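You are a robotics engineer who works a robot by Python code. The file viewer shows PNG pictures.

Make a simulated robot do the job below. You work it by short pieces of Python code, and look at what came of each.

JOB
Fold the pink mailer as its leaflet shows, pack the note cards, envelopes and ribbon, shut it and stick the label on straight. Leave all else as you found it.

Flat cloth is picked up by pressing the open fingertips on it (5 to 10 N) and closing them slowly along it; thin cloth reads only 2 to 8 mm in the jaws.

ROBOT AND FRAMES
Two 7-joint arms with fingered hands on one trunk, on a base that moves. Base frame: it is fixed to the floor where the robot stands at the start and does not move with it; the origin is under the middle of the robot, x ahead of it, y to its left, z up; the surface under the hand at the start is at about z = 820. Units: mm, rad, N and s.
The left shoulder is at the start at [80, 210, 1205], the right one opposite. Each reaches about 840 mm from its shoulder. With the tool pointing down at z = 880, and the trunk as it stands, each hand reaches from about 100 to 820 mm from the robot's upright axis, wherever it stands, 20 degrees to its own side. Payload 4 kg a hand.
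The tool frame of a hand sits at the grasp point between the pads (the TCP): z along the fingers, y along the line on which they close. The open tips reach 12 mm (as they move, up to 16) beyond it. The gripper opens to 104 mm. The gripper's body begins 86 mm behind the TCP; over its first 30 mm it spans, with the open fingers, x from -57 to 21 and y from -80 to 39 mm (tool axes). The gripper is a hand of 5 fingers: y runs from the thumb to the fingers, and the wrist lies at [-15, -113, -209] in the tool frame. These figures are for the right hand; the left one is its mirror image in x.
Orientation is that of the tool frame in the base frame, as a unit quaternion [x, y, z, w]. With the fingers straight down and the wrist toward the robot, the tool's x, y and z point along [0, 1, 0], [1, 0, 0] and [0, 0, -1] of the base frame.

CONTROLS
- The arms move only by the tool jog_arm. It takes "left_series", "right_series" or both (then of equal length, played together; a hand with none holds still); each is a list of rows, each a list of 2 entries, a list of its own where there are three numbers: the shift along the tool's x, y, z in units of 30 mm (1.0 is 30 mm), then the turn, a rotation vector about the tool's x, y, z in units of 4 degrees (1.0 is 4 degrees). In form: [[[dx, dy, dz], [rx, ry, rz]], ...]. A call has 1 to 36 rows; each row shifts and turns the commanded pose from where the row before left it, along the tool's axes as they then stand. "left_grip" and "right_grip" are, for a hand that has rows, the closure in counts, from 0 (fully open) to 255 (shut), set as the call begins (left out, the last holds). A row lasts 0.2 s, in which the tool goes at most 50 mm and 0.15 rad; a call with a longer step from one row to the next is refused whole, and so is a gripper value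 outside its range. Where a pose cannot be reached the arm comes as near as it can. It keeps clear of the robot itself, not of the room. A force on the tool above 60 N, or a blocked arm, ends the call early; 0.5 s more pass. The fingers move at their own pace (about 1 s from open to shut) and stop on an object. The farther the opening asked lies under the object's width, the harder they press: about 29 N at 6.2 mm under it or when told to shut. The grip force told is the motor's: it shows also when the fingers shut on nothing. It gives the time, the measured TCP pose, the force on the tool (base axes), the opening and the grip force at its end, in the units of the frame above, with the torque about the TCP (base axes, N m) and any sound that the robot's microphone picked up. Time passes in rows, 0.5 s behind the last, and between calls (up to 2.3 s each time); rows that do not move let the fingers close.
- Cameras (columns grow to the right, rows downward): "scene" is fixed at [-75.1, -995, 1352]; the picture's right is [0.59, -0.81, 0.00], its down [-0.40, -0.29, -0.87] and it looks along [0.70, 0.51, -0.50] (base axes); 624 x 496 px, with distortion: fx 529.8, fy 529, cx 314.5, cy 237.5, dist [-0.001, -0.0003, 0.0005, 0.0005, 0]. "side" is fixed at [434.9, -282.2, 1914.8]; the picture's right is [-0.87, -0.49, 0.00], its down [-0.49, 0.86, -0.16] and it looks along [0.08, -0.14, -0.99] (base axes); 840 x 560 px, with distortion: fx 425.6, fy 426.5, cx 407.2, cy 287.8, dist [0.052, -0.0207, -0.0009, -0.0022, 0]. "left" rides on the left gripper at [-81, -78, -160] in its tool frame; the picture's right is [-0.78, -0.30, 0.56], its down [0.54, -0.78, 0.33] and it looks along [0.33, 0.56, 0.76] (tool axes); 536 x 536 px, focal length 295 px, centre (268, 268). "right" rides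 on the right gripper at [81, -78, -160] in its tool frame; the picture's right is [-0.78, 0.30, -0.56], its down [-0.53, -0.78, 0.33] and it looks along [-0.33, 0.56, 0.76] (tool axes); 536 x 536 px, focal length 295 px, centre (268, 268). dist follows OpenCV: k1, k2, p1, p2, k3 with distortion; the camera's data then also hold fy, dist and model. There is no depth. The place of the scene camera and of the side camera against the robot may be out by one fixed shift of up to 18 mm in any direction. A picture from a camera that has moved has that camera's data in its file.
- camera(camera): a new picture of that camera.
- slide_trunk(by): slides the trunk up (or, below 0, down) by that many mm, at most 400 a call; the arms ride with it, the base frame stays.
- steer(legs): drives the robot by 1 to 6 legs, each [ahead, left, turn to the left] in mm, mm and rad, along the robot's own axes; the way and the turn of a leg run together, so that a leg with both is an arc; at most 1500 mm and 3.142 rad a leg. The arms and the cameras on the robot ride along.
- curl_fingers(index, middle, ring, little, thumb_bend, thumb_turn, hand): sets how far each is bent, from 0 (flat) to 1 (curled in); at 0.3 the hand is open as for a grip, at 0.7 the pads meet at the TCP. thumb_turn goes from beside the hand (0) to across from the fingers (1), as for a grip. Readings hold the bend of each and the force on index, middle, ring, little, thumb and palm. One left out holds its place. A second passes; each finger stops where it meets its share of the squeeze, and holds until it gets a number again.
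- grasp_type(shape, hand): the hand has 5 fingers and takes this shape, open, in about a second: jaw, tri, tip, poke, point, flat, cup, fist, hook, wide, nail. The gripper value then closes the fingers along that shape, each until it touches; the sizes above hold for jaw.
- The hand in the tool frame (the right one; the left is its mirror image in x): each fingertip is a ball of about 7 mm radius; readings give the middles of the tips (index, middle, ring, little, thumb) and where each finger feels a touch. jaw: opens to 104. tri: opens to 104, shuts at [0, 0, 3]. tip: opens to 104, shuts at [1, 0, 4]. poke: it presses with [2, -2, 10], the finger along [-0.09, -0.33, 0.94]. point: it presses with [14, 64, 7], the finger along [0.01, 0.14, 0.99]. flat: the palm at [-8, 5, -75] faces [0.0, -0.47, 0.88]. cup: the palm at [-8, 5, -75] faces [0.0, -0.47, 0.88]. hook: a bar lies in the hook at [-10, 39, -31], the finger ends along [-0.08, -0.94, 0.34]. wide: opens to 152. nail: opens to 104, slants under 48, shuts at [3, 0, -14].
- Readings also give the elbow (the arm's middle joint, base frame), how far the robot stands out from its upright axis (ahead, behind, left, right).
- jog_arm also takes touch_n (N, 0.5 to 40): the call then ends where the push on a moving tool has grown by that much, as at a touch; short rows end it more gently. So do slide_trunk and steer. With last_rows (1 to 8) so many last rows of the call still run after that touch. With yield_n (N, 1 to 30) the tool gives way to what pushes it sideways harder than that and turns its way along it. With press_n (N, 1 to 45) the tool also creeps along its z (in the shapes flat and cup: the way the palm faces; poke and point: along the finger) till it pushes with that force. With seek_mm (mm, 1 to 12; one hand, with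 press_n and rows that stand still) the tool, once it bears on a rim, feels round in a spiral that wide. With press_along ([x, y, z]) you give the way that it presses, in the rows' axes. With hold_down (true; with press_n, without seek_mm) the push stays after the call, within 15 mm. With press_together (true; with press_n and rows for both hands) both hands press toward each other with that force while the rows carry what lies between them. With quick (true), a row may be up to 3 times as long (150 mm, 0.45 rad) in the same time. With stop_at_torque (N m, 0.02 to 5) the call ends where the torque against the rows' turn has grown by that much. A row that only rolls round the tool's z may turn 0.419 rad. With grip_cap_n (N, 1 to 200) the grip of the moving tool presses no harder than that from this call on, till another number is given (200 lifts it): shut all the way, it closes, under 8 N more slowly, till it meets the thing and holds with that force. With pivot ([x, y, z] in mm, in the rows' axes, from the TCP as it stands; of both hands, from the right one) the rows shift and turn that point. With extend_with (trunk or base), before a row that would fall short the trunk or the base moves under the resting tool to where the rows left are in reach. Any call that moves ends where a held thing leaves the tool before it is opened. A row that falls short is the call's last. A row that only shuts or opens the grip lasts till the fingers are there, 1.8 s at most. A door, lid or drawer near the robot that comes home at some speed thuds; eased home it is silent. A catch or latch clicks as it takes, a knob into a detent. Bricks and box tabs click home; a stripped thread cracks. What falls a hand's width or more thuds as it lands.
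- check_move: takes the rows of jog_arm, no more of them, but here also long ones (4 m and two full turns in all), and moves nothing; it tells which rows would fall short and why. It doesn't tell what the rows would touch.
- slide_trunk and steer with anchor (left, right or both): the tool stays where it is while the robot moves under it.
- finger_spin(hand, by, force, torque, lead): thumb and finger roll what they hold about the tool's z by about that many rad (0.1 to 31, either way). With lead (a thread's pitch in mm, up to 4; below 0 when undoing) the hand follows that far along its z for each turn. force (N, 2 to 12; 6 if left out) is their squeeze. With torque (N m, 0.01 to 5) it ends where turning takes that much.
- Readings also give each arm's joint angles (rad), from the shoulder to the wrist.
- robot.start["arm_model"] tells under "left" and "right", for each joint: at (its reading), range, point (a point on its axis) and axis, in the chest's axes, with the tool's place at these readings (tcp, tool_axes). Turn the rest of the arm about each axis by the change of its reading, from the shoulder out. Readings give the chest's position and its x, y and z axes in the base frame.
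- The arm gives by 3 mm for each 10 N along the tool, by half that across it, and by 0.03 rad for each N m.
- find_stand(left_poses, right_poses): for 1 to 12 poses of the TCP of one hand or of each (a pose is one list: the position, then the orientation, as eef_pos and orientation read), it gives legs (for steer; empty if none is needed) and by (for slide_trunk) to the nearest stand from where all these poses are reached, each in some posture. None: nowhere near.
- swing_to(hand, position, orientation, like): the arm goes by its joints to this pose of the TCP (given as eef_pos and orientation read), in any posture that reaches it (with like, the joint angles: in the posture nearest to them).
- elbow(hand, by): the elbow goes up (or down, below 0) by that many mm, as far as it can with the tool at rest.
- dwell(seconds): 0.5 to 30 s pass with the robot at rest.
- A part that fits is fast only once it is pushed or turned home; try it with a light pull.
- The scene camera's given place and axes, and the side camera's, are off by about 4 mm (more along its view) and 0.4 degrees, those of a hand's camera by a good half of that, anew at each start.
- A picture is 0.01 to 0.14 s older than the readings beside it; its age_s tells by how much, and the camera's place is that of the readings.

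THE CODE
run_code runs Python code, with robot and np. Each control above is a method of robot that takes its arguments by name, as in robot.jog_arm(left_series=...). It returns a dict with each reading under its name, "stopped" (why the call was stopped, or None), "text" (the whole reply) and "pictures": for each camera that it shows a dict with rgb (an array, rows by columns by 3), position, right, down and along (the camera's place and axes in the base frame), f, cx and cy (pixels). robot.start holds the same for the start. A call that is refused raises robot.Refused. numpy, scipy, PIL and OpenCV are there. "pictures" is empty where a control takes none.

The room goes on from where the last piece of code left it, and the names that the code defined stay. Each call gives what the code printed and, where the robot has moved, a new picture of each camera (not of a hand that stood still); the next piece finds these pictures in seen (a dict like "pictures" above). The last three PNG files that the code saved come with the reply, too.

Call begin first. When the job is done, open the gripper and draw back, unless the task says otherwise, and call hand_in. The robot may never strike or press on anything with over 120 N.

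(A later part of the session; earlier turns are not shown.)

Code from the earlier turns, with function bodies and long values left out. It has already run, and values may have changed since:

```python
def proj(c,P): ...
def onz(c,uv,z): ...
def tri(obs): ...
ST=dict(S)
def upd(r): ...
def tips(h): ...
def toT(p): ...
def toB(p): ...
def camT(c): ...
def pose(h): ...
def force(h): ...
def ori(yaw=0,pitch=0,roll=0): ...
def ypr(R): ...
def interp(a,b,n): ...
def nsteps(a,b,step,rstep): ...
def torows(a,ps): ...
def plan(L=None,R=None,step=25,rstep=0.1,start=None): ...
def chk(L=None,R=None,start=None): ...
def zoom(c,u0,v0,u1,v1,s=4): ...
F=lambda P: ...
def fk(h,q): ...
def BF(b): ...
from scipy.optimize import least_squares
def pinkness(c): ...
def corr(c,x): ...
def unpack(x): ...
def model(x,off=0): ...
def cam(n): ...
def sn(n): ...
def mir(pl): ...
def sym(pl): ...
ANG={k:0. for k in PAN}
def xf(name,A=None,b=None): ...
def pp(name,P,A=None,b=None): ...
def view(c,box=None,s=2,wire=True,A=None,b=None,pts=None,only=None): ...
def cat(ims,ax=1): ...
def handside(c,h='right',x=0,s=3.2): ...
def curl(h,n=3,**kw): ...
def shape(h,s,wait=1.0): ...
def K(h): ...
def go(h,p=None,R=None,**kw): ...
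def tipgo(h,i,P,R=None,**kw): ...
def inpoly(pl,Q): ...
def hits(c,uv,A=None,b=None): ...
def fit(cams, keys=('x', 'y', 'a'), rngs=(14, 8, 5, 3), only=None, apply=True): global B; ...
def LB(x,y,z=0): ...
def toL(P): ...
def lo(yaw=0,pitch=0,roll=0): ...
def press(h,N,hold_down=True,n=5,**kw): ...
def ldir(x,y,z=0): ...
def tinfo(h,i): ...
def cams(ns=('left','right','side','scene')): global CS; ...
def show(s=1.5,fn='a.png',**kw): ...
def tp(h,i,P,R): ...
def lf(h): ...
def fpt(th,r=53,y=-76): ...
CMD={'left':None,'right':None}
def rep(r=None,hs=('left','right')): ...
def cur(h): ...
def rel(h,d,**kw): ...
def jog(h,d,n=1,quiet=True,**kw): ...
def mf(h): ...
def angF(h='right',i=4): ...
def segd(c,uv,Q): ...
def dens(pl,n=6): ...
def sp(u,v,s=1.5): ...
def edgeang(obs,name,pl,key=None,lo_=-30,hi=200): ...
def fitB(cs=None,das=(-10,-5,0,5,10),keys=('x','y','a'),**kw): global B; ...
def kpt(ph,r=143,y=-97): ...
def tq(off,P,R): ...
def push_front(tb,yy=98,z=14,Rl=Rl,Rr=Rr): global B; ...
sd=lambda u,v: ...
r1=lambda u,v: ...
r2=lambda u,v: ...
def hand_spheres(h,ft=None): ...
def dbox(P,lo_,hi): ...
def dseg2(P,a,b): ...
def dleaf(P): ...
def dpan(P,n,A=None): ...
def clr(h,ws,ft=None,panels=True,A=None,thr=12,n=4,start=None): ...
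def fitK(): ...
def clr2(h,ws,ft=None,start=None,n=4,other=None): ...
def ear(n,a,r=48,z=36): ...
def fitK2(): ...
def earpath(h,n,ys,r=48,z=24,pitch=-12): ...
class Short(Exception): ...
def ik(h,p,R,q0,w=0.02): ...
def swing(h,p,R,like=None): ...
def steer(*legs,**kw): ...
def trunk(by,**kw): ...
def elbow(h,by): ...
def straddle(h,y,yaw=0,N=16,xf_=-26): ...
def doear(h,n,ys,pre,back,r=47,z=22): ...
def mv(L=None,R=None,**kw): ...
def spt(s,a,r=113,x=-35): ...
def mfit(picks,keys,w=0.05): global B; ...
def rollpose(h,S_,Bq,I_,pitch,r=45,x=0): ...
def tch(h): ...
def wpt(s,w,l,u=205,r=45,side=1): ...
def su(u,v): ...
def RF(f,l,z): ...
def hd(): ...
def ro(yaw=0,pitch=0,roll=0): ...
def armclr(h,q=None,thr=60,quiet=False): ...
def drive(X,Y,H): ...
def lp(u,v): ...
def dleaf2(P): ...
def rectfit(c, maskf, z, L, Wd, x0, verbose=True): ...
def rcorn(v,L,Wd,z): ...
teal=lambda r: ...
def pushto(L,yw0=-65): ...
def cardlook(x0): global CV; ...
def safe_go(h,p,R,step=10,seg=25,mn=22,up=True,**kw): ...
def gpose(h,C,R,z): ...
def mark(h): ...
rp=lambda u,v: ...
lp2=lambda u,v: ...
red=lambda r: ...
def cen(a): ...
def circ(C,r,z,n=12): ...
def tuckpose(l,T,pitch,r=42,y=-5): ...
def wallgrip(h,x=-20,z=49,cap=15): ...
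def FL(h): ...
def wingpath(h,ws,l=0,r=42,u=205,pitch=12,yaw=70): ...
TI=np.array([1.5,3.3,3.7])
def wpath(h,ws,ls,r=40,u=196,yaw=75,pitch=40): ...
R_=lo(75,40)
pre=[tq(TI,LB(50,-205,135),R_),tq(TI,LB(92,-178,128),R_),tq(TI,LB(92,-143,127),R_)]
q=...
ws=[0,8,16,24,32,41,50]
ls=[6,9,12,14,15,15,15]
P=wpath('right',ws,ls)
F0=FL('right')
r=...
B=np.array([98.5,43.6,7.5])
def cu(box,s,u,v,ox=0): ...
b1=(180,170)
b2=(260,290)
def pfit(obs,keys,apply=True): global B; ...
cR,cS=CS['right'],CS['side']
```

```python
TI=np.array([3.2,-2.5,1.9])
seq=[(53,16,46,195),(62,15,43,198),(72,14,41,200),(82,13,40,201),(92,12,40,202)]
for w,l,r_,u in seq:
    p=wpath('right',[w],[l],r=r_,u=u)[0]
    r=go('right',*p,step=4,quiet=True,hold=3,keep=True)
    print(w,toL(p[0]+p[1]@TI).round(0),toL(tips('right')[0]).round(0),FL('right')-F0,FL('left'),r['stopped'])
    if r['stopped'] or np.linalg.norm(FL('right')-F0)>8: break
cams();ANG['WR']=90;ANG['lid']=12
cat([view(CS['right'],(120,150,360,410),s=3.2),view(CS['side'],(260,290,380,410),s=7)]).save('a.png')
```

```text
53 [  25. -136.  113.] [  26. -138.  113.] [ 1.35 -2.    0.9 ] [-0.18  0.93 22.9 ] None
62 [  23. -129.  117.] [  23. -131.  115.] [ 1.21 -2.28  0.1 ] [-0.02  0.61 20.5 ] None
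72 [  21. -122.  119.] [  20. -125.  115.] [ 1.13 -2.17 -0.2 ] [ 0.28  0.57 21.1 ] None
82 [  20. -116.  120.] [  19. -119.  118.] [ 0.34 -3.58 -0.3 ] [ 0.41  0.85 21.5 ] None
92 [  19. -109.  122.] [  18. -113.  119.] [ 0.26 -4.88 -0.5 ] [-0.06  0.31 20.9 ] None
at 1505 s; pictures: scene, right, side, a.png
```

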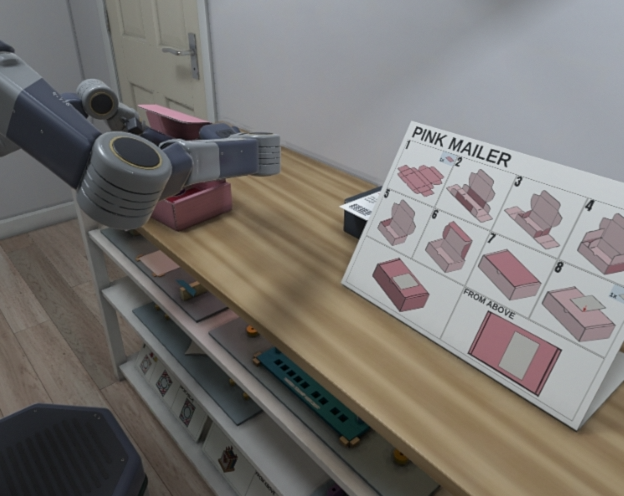

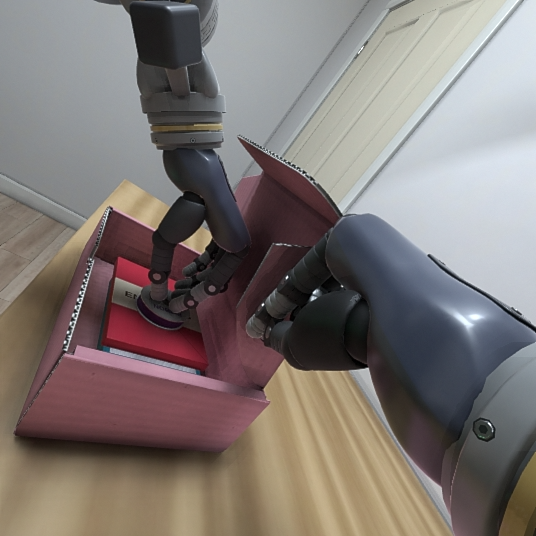

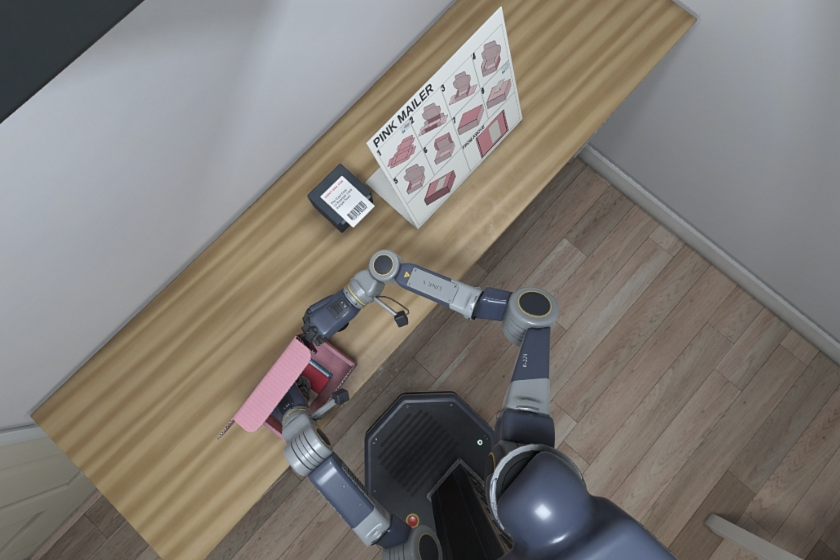

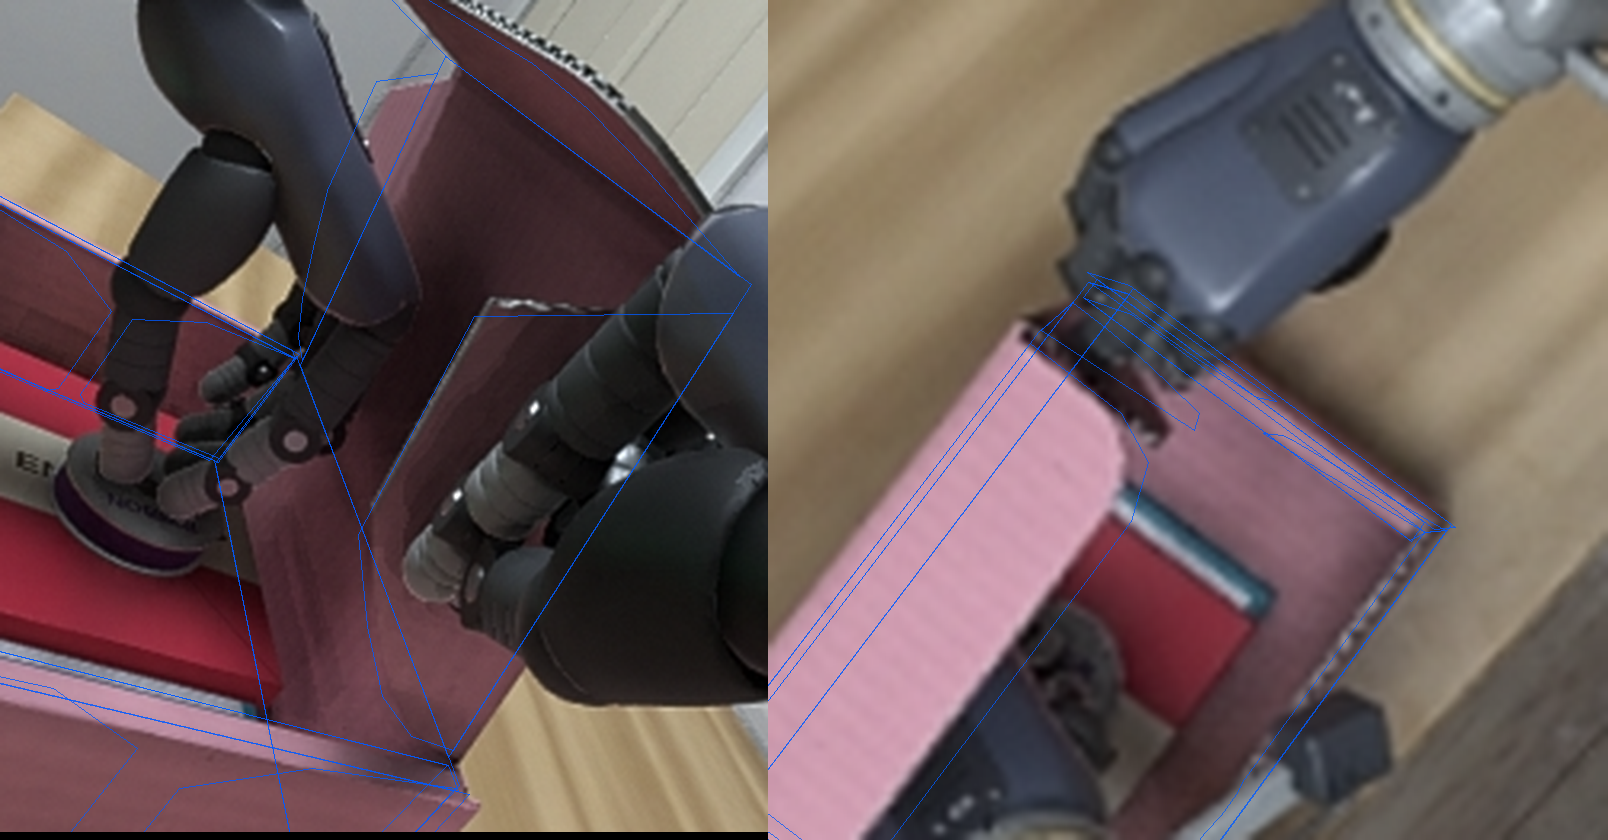

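```python
b1=(120,150);cR,cS=CS['right'],CS['side']
pfit([(cR,'WR',(250,-156.5),cu(b1,3.2,488,300)),(cR,'WR',(197.5,-156.5),cu(b1,3.2,372,510)),(cR,'lid',(135.4,-101.7),cu(b1,3.2,455,770)),(cR,'lid',(275.8,101.7),cu(b1,3.2,458,68)),
 (cS,'WR',(250,-156.5),cu(b2,7,1153,440,768)),(cS,'WR',(269,-101.7),cu(b2,7,1028,325,768))],('lid','WR','y'),apply=False)
R_=lo(75,40)
r=mv(R=[tq(TI,LB(20,-135,120),R_),tq(TI,LB(15,-190,135),R_)],step=5,quiet=True,hold=3,keep=True)
cams();ANG['WR']=72;ANG['lid']=8
cat([view(CS['right'],(140,100,360,340),s=3.5),view(CS['side'],(260,290,380,410),s=7)]).save('a.png')
```

```text
pfit {'lid': 9.4, 'WR': 100.3, 'y': 42.2} [ 0.5 -1.  -0.7 -1.5 -1.3 -2.2  0.9 -1.4  2.5  1.   0.  -3.1]
at 1513 s; pictures: scene, right, side, a.png
```

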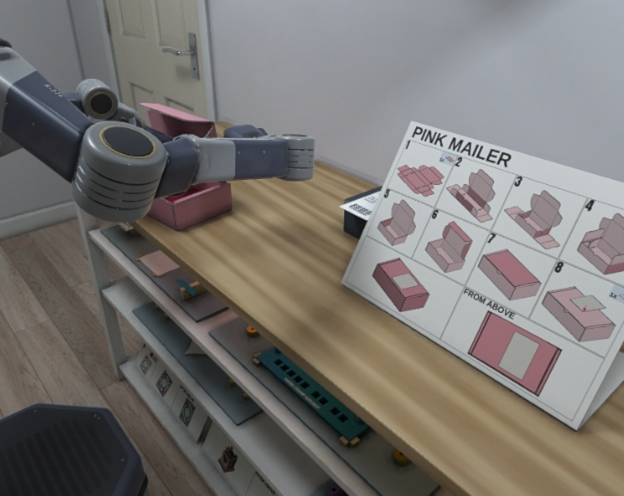

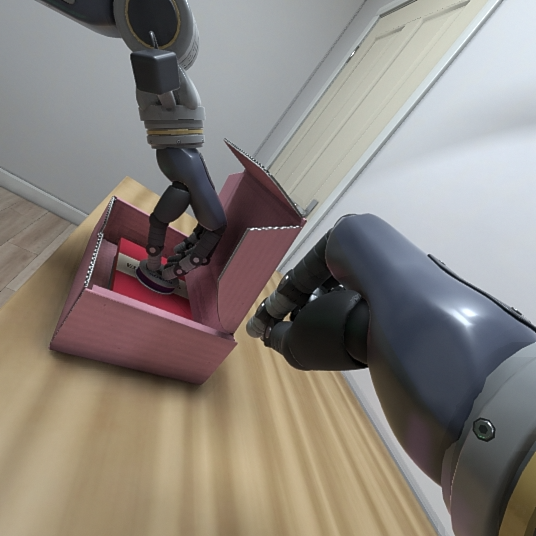

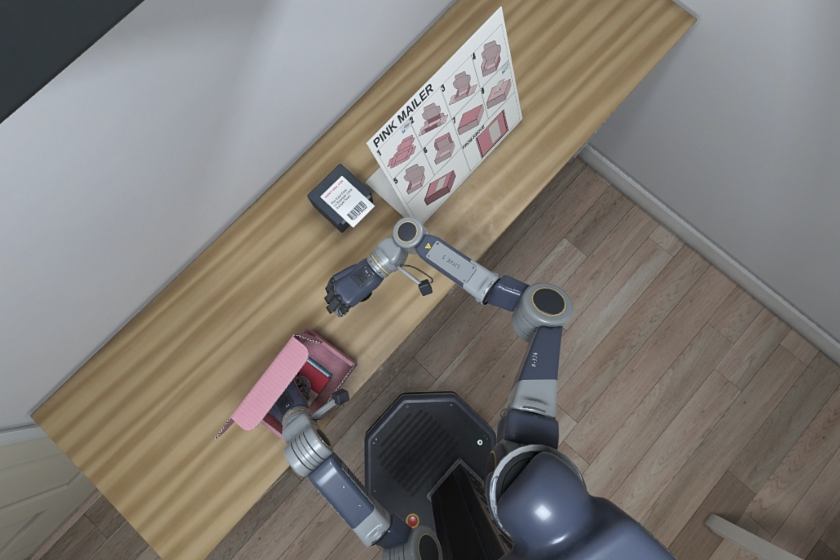

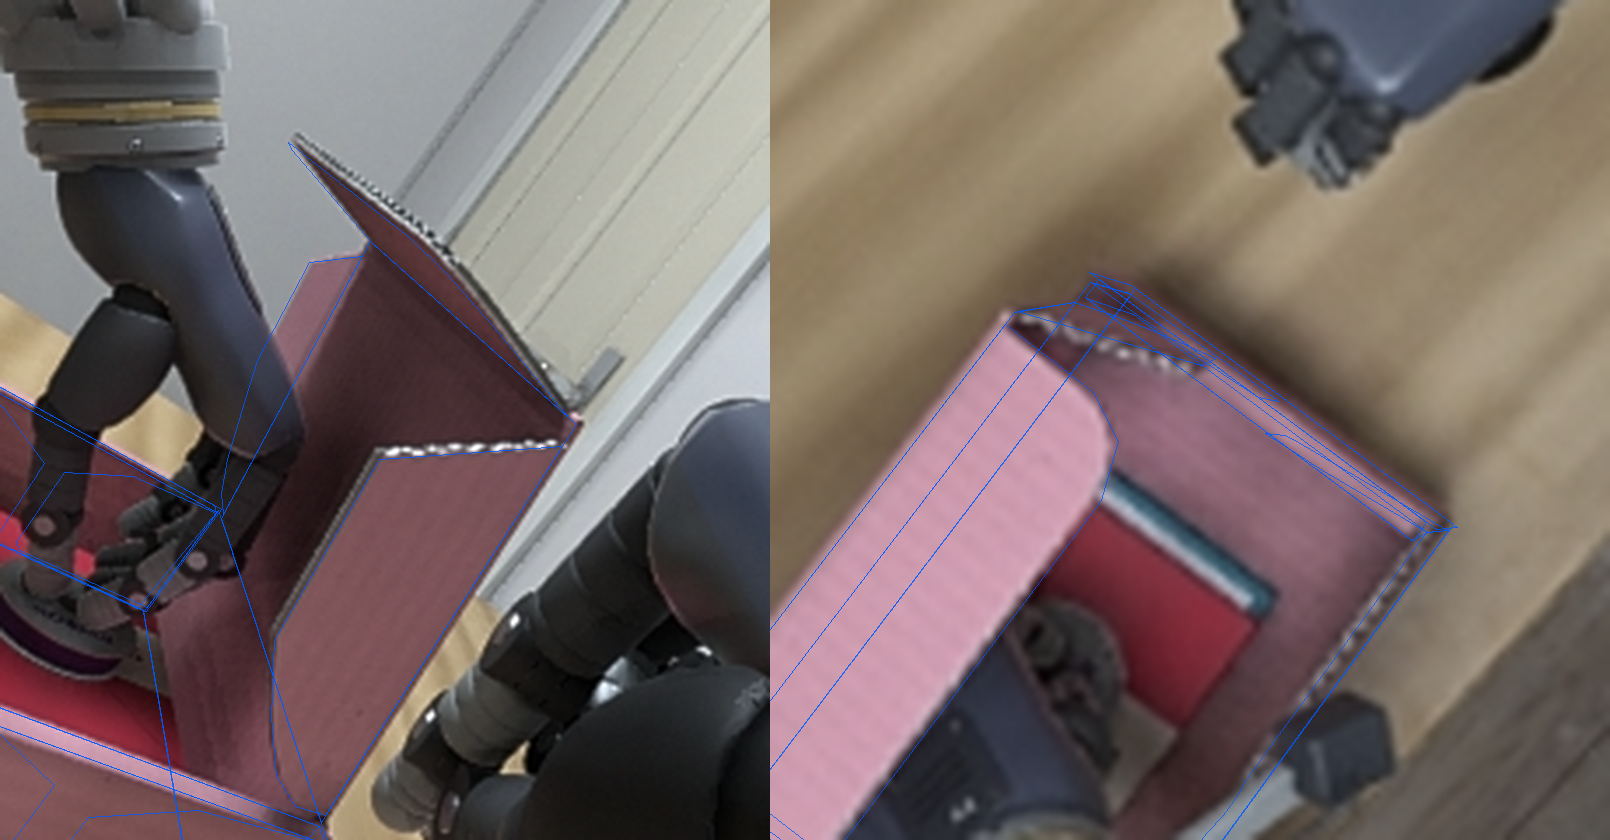

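```python
CMD['left']=None
jog('left',[0,0,14],4);CMD['left']=None
ws=[(LB(-25,5,88),lo(-10,10)),(LB(-75,20,112),lo(-15,12)),(LB(-75,130,125),lo(-45,22)),(LB(-10,215,135),lo(-75,38))]
clr('left',ws,start=cur('left'),thr=20)
q=ST['left_joint angles']
for w in ws+[(LB(92,178,128),lo(-75,40)),(LB(92,143,127),lo(-75,40)),(LB(20,112,120),lo(-75,40))]:
    q,e=ik('left',*w,q);print(q.round(2),round(e,2),armclr('left',q,quiet=True,thr=70))
r=mv(L=ws,step=12,quiet=True,hold=2);rep(r,('left',))
shape('left','tip');go('left',hold=8,left_grip=240,grip_cap_n=15,quiet=True);print(ST['left_fingertips'])
shape('right','jaw');go('right',hold=8,right_grip=245,grip_cap_n=20,quiet=True);print(ST['right_fingertips'])
wsR=[(LB(-60,-160,130),lo(55,25)),(LB(-85,-60,120),lo(25,14)),(LB(-70,5,110),lo(10,12)),(LB(-25,12,85),lo(10,10)),(LB(4,12,66),lo(10,4)),(LB(6,12,60),lo(10,2))]
clr('right',wsR,start=cur('right'),thr=20)
q=ST['right_joint angles']
for w in wsR:
    q,e=ik('right',*w,q);print(q.round(2),round(e,2),armclr('right',q,quiet=True,thr=70))
chk(R=wsR)
```

```text
clr left {'stack': (8.1, 'th', 0), 'lid': (18.4, 'palm', 0), 'T': (19.9, 'palm', 1)}
[ 1.27 -0.5  -1.7   1.9  -0.7  -1.11  0.22] 0.0 {'T': (68, 'j7')}
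[ 0.89 -0.5  -1.42  2.11 -0.67 -1.13  0.16] 0.0 {}
[ 1.06 -0.43 -0.66  2.28  0.66 -1.45 -1.08] 0.0 {}
[ 1.03  0.3  -0.47  1.58  1.49 -1.78 -1.34] 0.0 {}
[ 0.75  0.55 -0.47  1.21  1.57 -1.52 -1.42] 0.0 {}
[ 0.7   0.52 -0.49  1.26  1.56 -1.44 -1.39] 0.0 {}
[ 0.76  0.25 -0.5   1.56  1.44 -1.47 -1.33] 0.0 {}
  left p [ 61.  257.2 136.3] ypr [-67.7  37.9   0.3] F [-0.8  0.5 -0.6] w 4.6 ff [0.0, 0.1, 0.1, 0.0, 0.1, 0.0]
[[-1.6, 10.0, 3.7], [9.0, -3.9, -47.2], [25.6, -8.6, -56.8], [35.2, -7.5, -61.8], [0.1, -10.9, 3.7]]
[[5.8, 9.0, 3.1], [-11.4, 9.1, 4.4], [-28.0, 10.1, 1.1], [-42.4, 12.3, -12.9], [0.4, -9.9, 2.7]]
  clr right {'stack': (5.9, 'f1', 5), 'lid': (7.6, 'palm', 5), 'T': (18.1, 'flange', 5)}
[ 1.4   1.34 -1.97  1.81 -0.75  0.56  1.75] 0.0 {}
[ 0.84  1.54 -2.22  2.25  0.04 -0.82  1.61] 0.0 {}
[ 0.42  1.33 -2.05  2.12  0.23 -1.36  1.73] 0.0 {}
[ 0.39  1.33 -2.02  1.93  0.3  -1.2   1.66] 0.0 {'T': (68, 'j7')}
[ 0.35  1.35 -1.98  1.76  0.49 -1.07  1.53] 0.0 {'T': (24, 'j7')}
[ 0.33  1.35 -1.97  1.72  0.55 -1.05  1.5 ] 0.0 {'T': (17, 'j7')}
every row is in reach
right fingertips at the last pose, as now bent (base frame): [[629.0, -86.0, 877.0], [630.0, -103.0, 877.0], [632.0, -119.0, 880.0], [634.0, -134.0, 893.0], [610.0, -93.0, 877.0]]
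at 1537 s; pictures: scene, right, left, side
```

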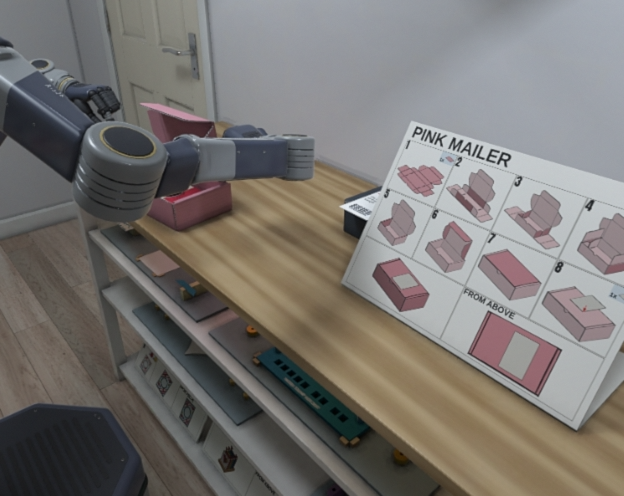

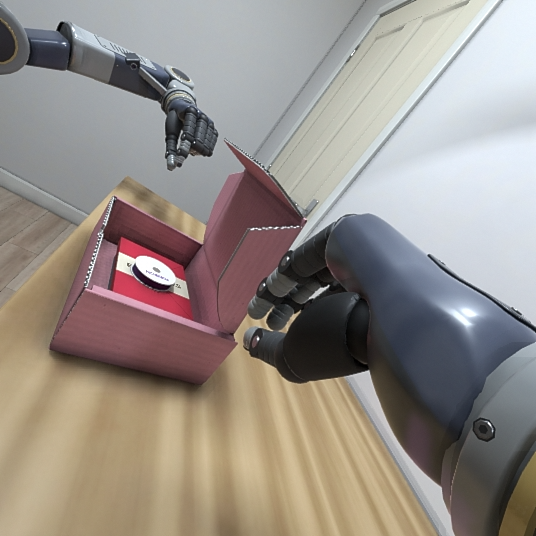

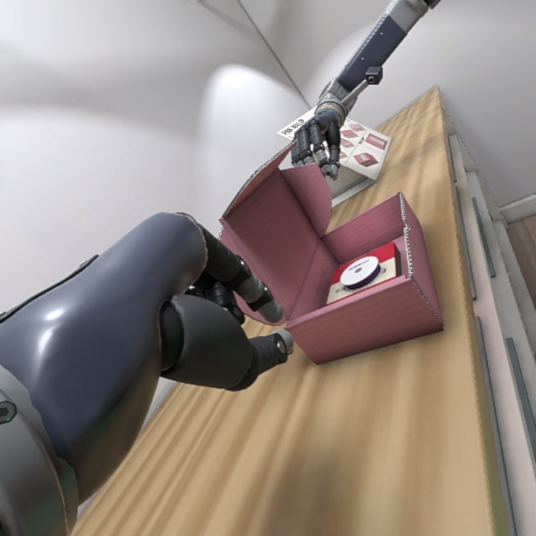

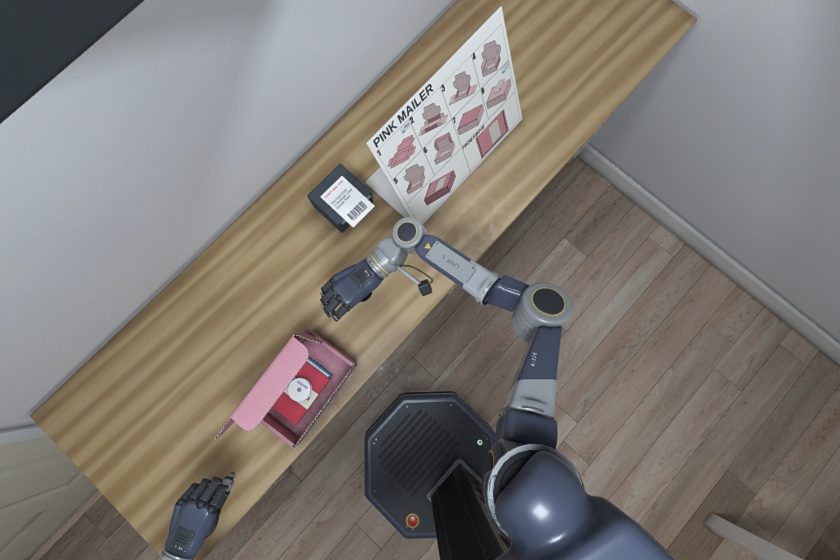

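```python
r=mv(R=wsR[:3],step=10,rstep=0.06,quiet=True,hold=2);rep(r,('right',));print(ST['right_joint angles'],armclr('right',ST['right_joint angles'],quiet=True,thr=90))
cams()
fit([CS['right'],CS['side'],CS['left']],keys=('x','y','a','lid','WL'),only=['SR','F','K','SL','lid','WL'])
show(1.5,'a.png',pts=np.array([LB(5,9,42)]))
```

```text
right p [ 27.8  39.2 107.8] ypr [17.9 11.8 -0.6] F [-0.6 -0.1  0.4] w 3.8 ff [0.1, 0.1, 0.1, 0.0, 0.0, 0.0]
[0.496, 1.175, -1.99, 2.129, 0.148, -1.4, 1.562] {}
fit {'x': 103.5, 'y': 45.2, 'a': 7.3, 'lid': 8.6, 'WL': -0.2} med 0.55 {'SR': 34, 'F': 32, 'SL': 38, 'WL': 52, 'K': 5, 'lid': 49}
at 1544 s; pictures: scene, right, side, a.png
```

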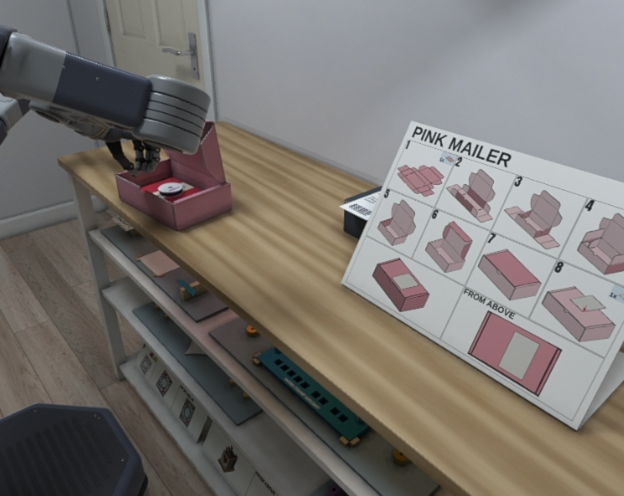

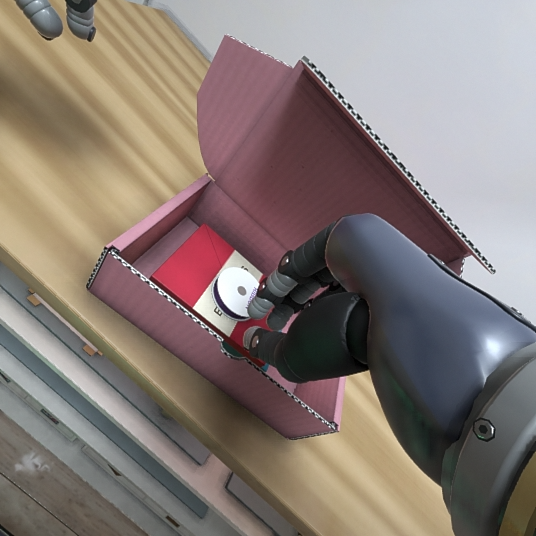

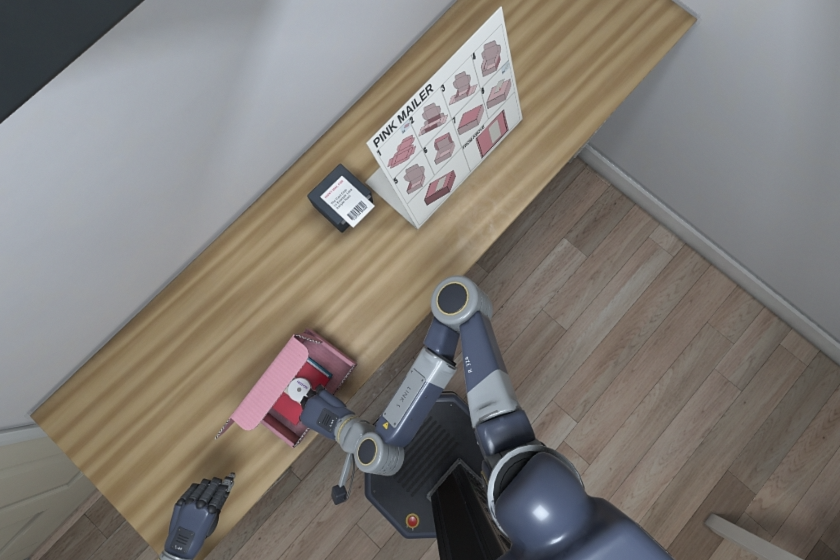

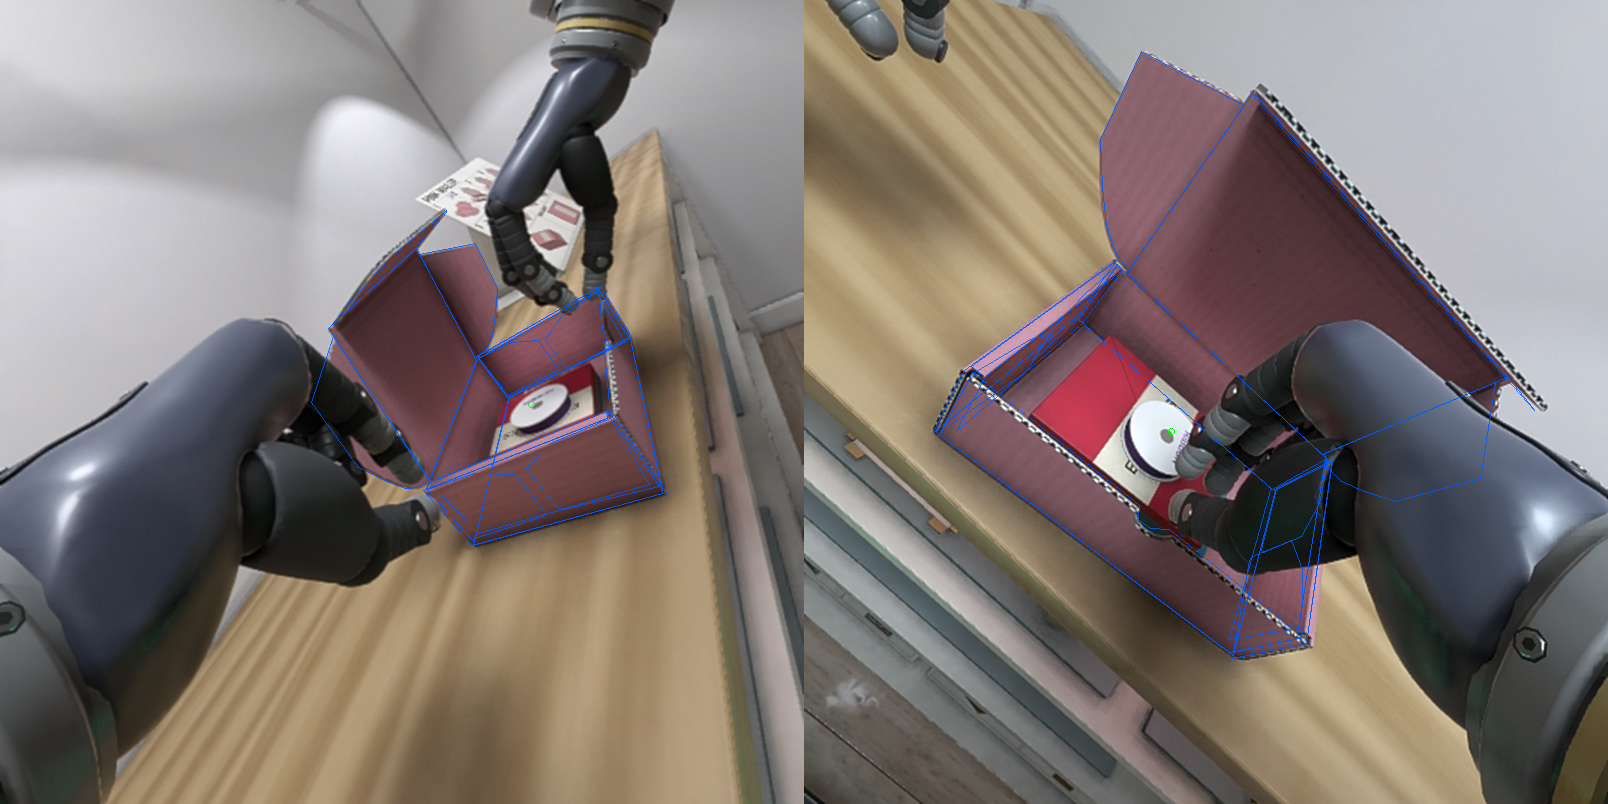

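```python
B=np.array([101.5,44.5,7.4])
ws=[(LB(-25,10,85),lo(10,10)),(LB(2,10,66),lo(10,6)),(LB(5,10,60),lo(10,4))]
clr('right',ws,start=cur('right'),thr=15)
r=mv(R=ws,step=8,quiet=True,touch_n=3);print(r['stopped'])
r=jog('right',[0,0,-14],10,touch_n=3);CMD['right']=None
press('right',22,n=10,quiet=True);rep(None,('right',));print(toL(tips('right')).round(0).tolist());CMD['right']=None
TI=np.array([1.6,10,3.7]);TL=TI*[-1,1,1];R_=lo(-75,40)
pre=[tq(TL,LB(50,205,135),R_),tq(TL,LB(96,178,128),R_),tq(TL,LB(96,143,127),R_)]
clr('left',pre,start=cur('left'),thr=25)
ws=[0,8,16,24,32,41,50];ls=[6,9,12,14,15,15,15]
P=wpath('left',ws,ls)
r=mv(L=pre,step=10,quiet=True,touch_n=3);print(r['stopped']);go('left',hold=3,quiet=True);F0=FL('left');print(F0)
if not r['stopped']:
  for w,p in zip(ws,P):
    r=go('left',*p,step=4,quiet=True,hold=3,keep=True)
    print(w,toL(p[0]+p[1]@TL).round(0),toL(tips('left')[0]).round(0),FL('left')-F0,FL('right'),r['stopped'])
    if r['stopped'] or np.linalg.norm(FL('left')-F0)>7: break
cams();ANG['WL']=48;ANG['lid']=15
cat([view(CS['left'],(176,150,396,390),s=3.5),view(CS['side'],(180,350,300,470),s=7)]).save('a.png')
```

```text
clr right {'stack': (6.2, 'f1', 2), 'lid': (10.4, 'palm', 2)}
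None
  right p [105.4  52.9  54.3] ypr [17.8  3.9 -0.1] F [ 0.2 -0.8  0.6] w 4.4 ff [0.0, 0.1, 0.1, 0.1, 0.9, 0.0]
  STOPPED: stopped in row 6 (right hand): the force on the tool changed by as much as was asked; the 
  right p [104.8  53.7  51.4] ypr [17.6  4.1  0.2] F [-2.  -2.  21.4] w 5.2 ff [0.0, 0.1, 0.0, 0.0, 22.4, 0.0]
[[12.0, 16.0, 49.0], [16.0, -1.0, 48.0], [19.0, -17.0, 51.0], [23.0, -31.0, 65.0], [-4.0, 7.0, 47.0]]
  clr left {'WL': (21.4, 'f0', 2)}
None
[-0.11 -0.09 -0.1 ]
0 [ 74. 142. 126.] [ 75. 145. 126.] [ 0.2  -0.02  0.2 ] [-1.11 -0.76 21.2 ] None
8 [ 65. 142. 125.] [ 65. 143. 126.] [0.93 0.19 0.2 ] [-0.91 -0.79 21.1 ] None
16 [ 57. 142. 124.] [ 57. 145. 123.] [ 1.9  -0.14  0.1 ] [-1.45 -0.32 22.7 ] None
24 [ 49. 142. 122.] [ 51. 143. 123.] [1.99 0.55 0.5 ] [-0.63 -0.22 22.3 ] None
32 [ 43. 140. 120.] [ 44. 142. 120.] [3.26 0.29 0.4 ] [-0.97 -0.48 22.1 ] None
41 [ 37. 137. 118.] [ 36. 139. 119.] [2.55 0.98 0.1 ] [-1.52 -0.81 22.1 ] None
50 [ 32. 134. 117.] [ 33. 136. 117.] [ 3.02  1.53 -0.3 ] [-1.7  -0.69 22.1 ] None
at 1572 s; pictures: scene, right, left, side, a.png
```

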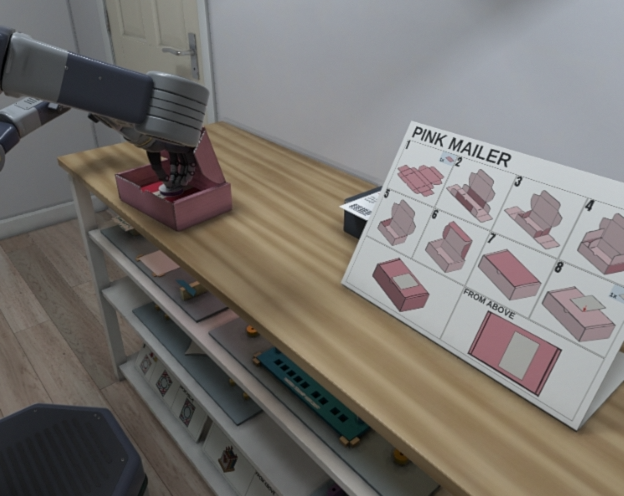

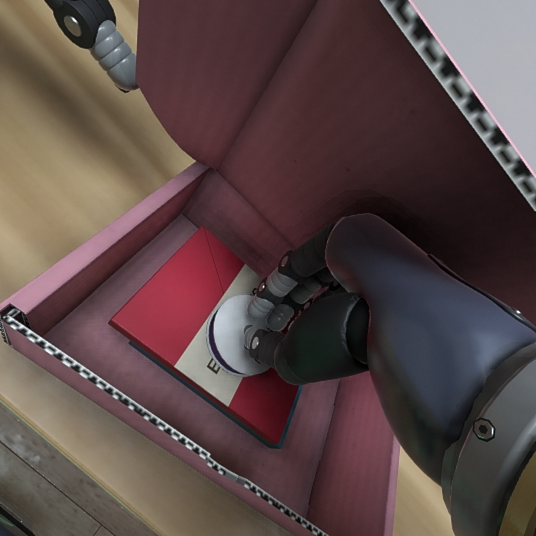

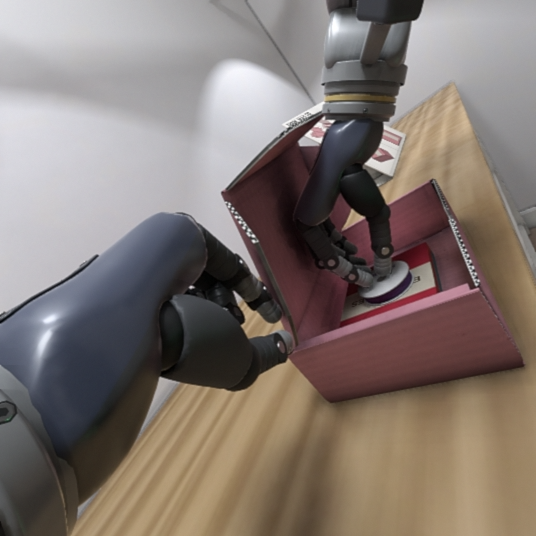

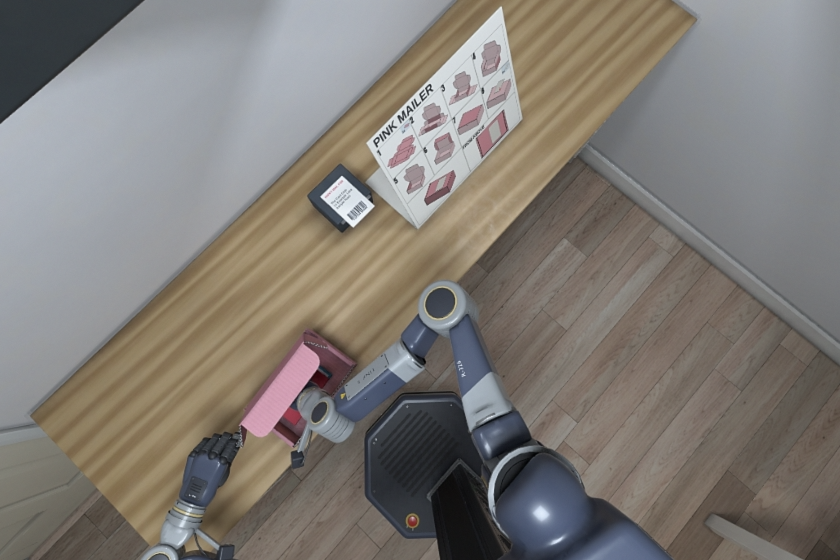

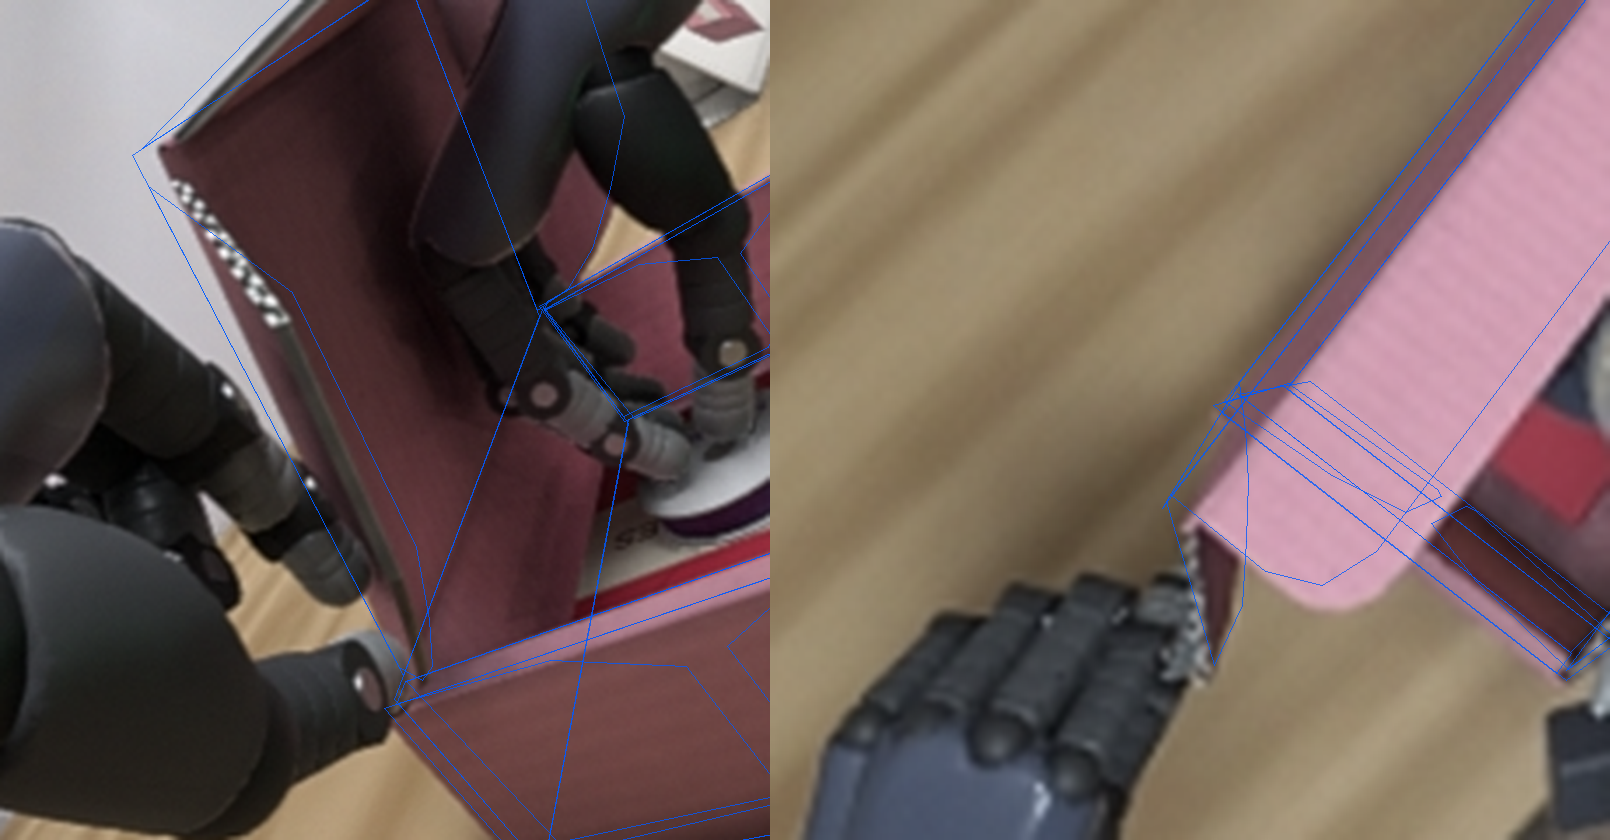

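```python
seq=[(53,17,41,197),(62,16,41,198),(72,14,41,200),(82,13,40,201),(92,12,40,202)]
for w,l,r_,u in seq:
    p=wpath('left',[w],[l],r=r_,u=u)[0]
    r=go('left',*p,step=4,quiet=True,hold=3,keep=True)
    print(w,toL(p[0]+p[1]@TL).round(0),toL(tips('left')[0]).round(0),FL('left')-F0,FL('right'),r['stopped'])
    if r['stopped'] or np.linalg.norm(FL('left')-F0)>8: break
cams();ANG['WL']=92;ANG['lid']=11
cat([view(CS['left'],(176,150,396,390),s=3.5),view(CS['side'],(180,350,300,470),s=7)]).save('a.png')
```

```text
53 [ 28. 133. 116.] [ 30. 133. 116.] [3.11 1.42 0.9 ] [-1.48 -0.51 21.8 ] None
62 [ 24. 128. 116.] [ 25. 129. 117.] [2.71 1.47 0.7 ] [-1.79 -0.57 22.1 ] None
72 [ 21. 122. 119.] [ 22. 125. 118.] [ 2.42  1.6  -0.2 ] [-1.39 -0.63 22.1 ] None
82 [ 20. 116. 120.] [ 20. 118. 122.] [ 1.6   2.22 -0.4 ] [-1.27 -0.44 21.5 ] None
92 [ 19. 109. 122.] [ 19. 110. 122.] [ 1.02  1.69 -0.4 ] [-1.18 -0.55 21.9 ] None
at 1578 s; pictures: scene, left, side, a.png
```

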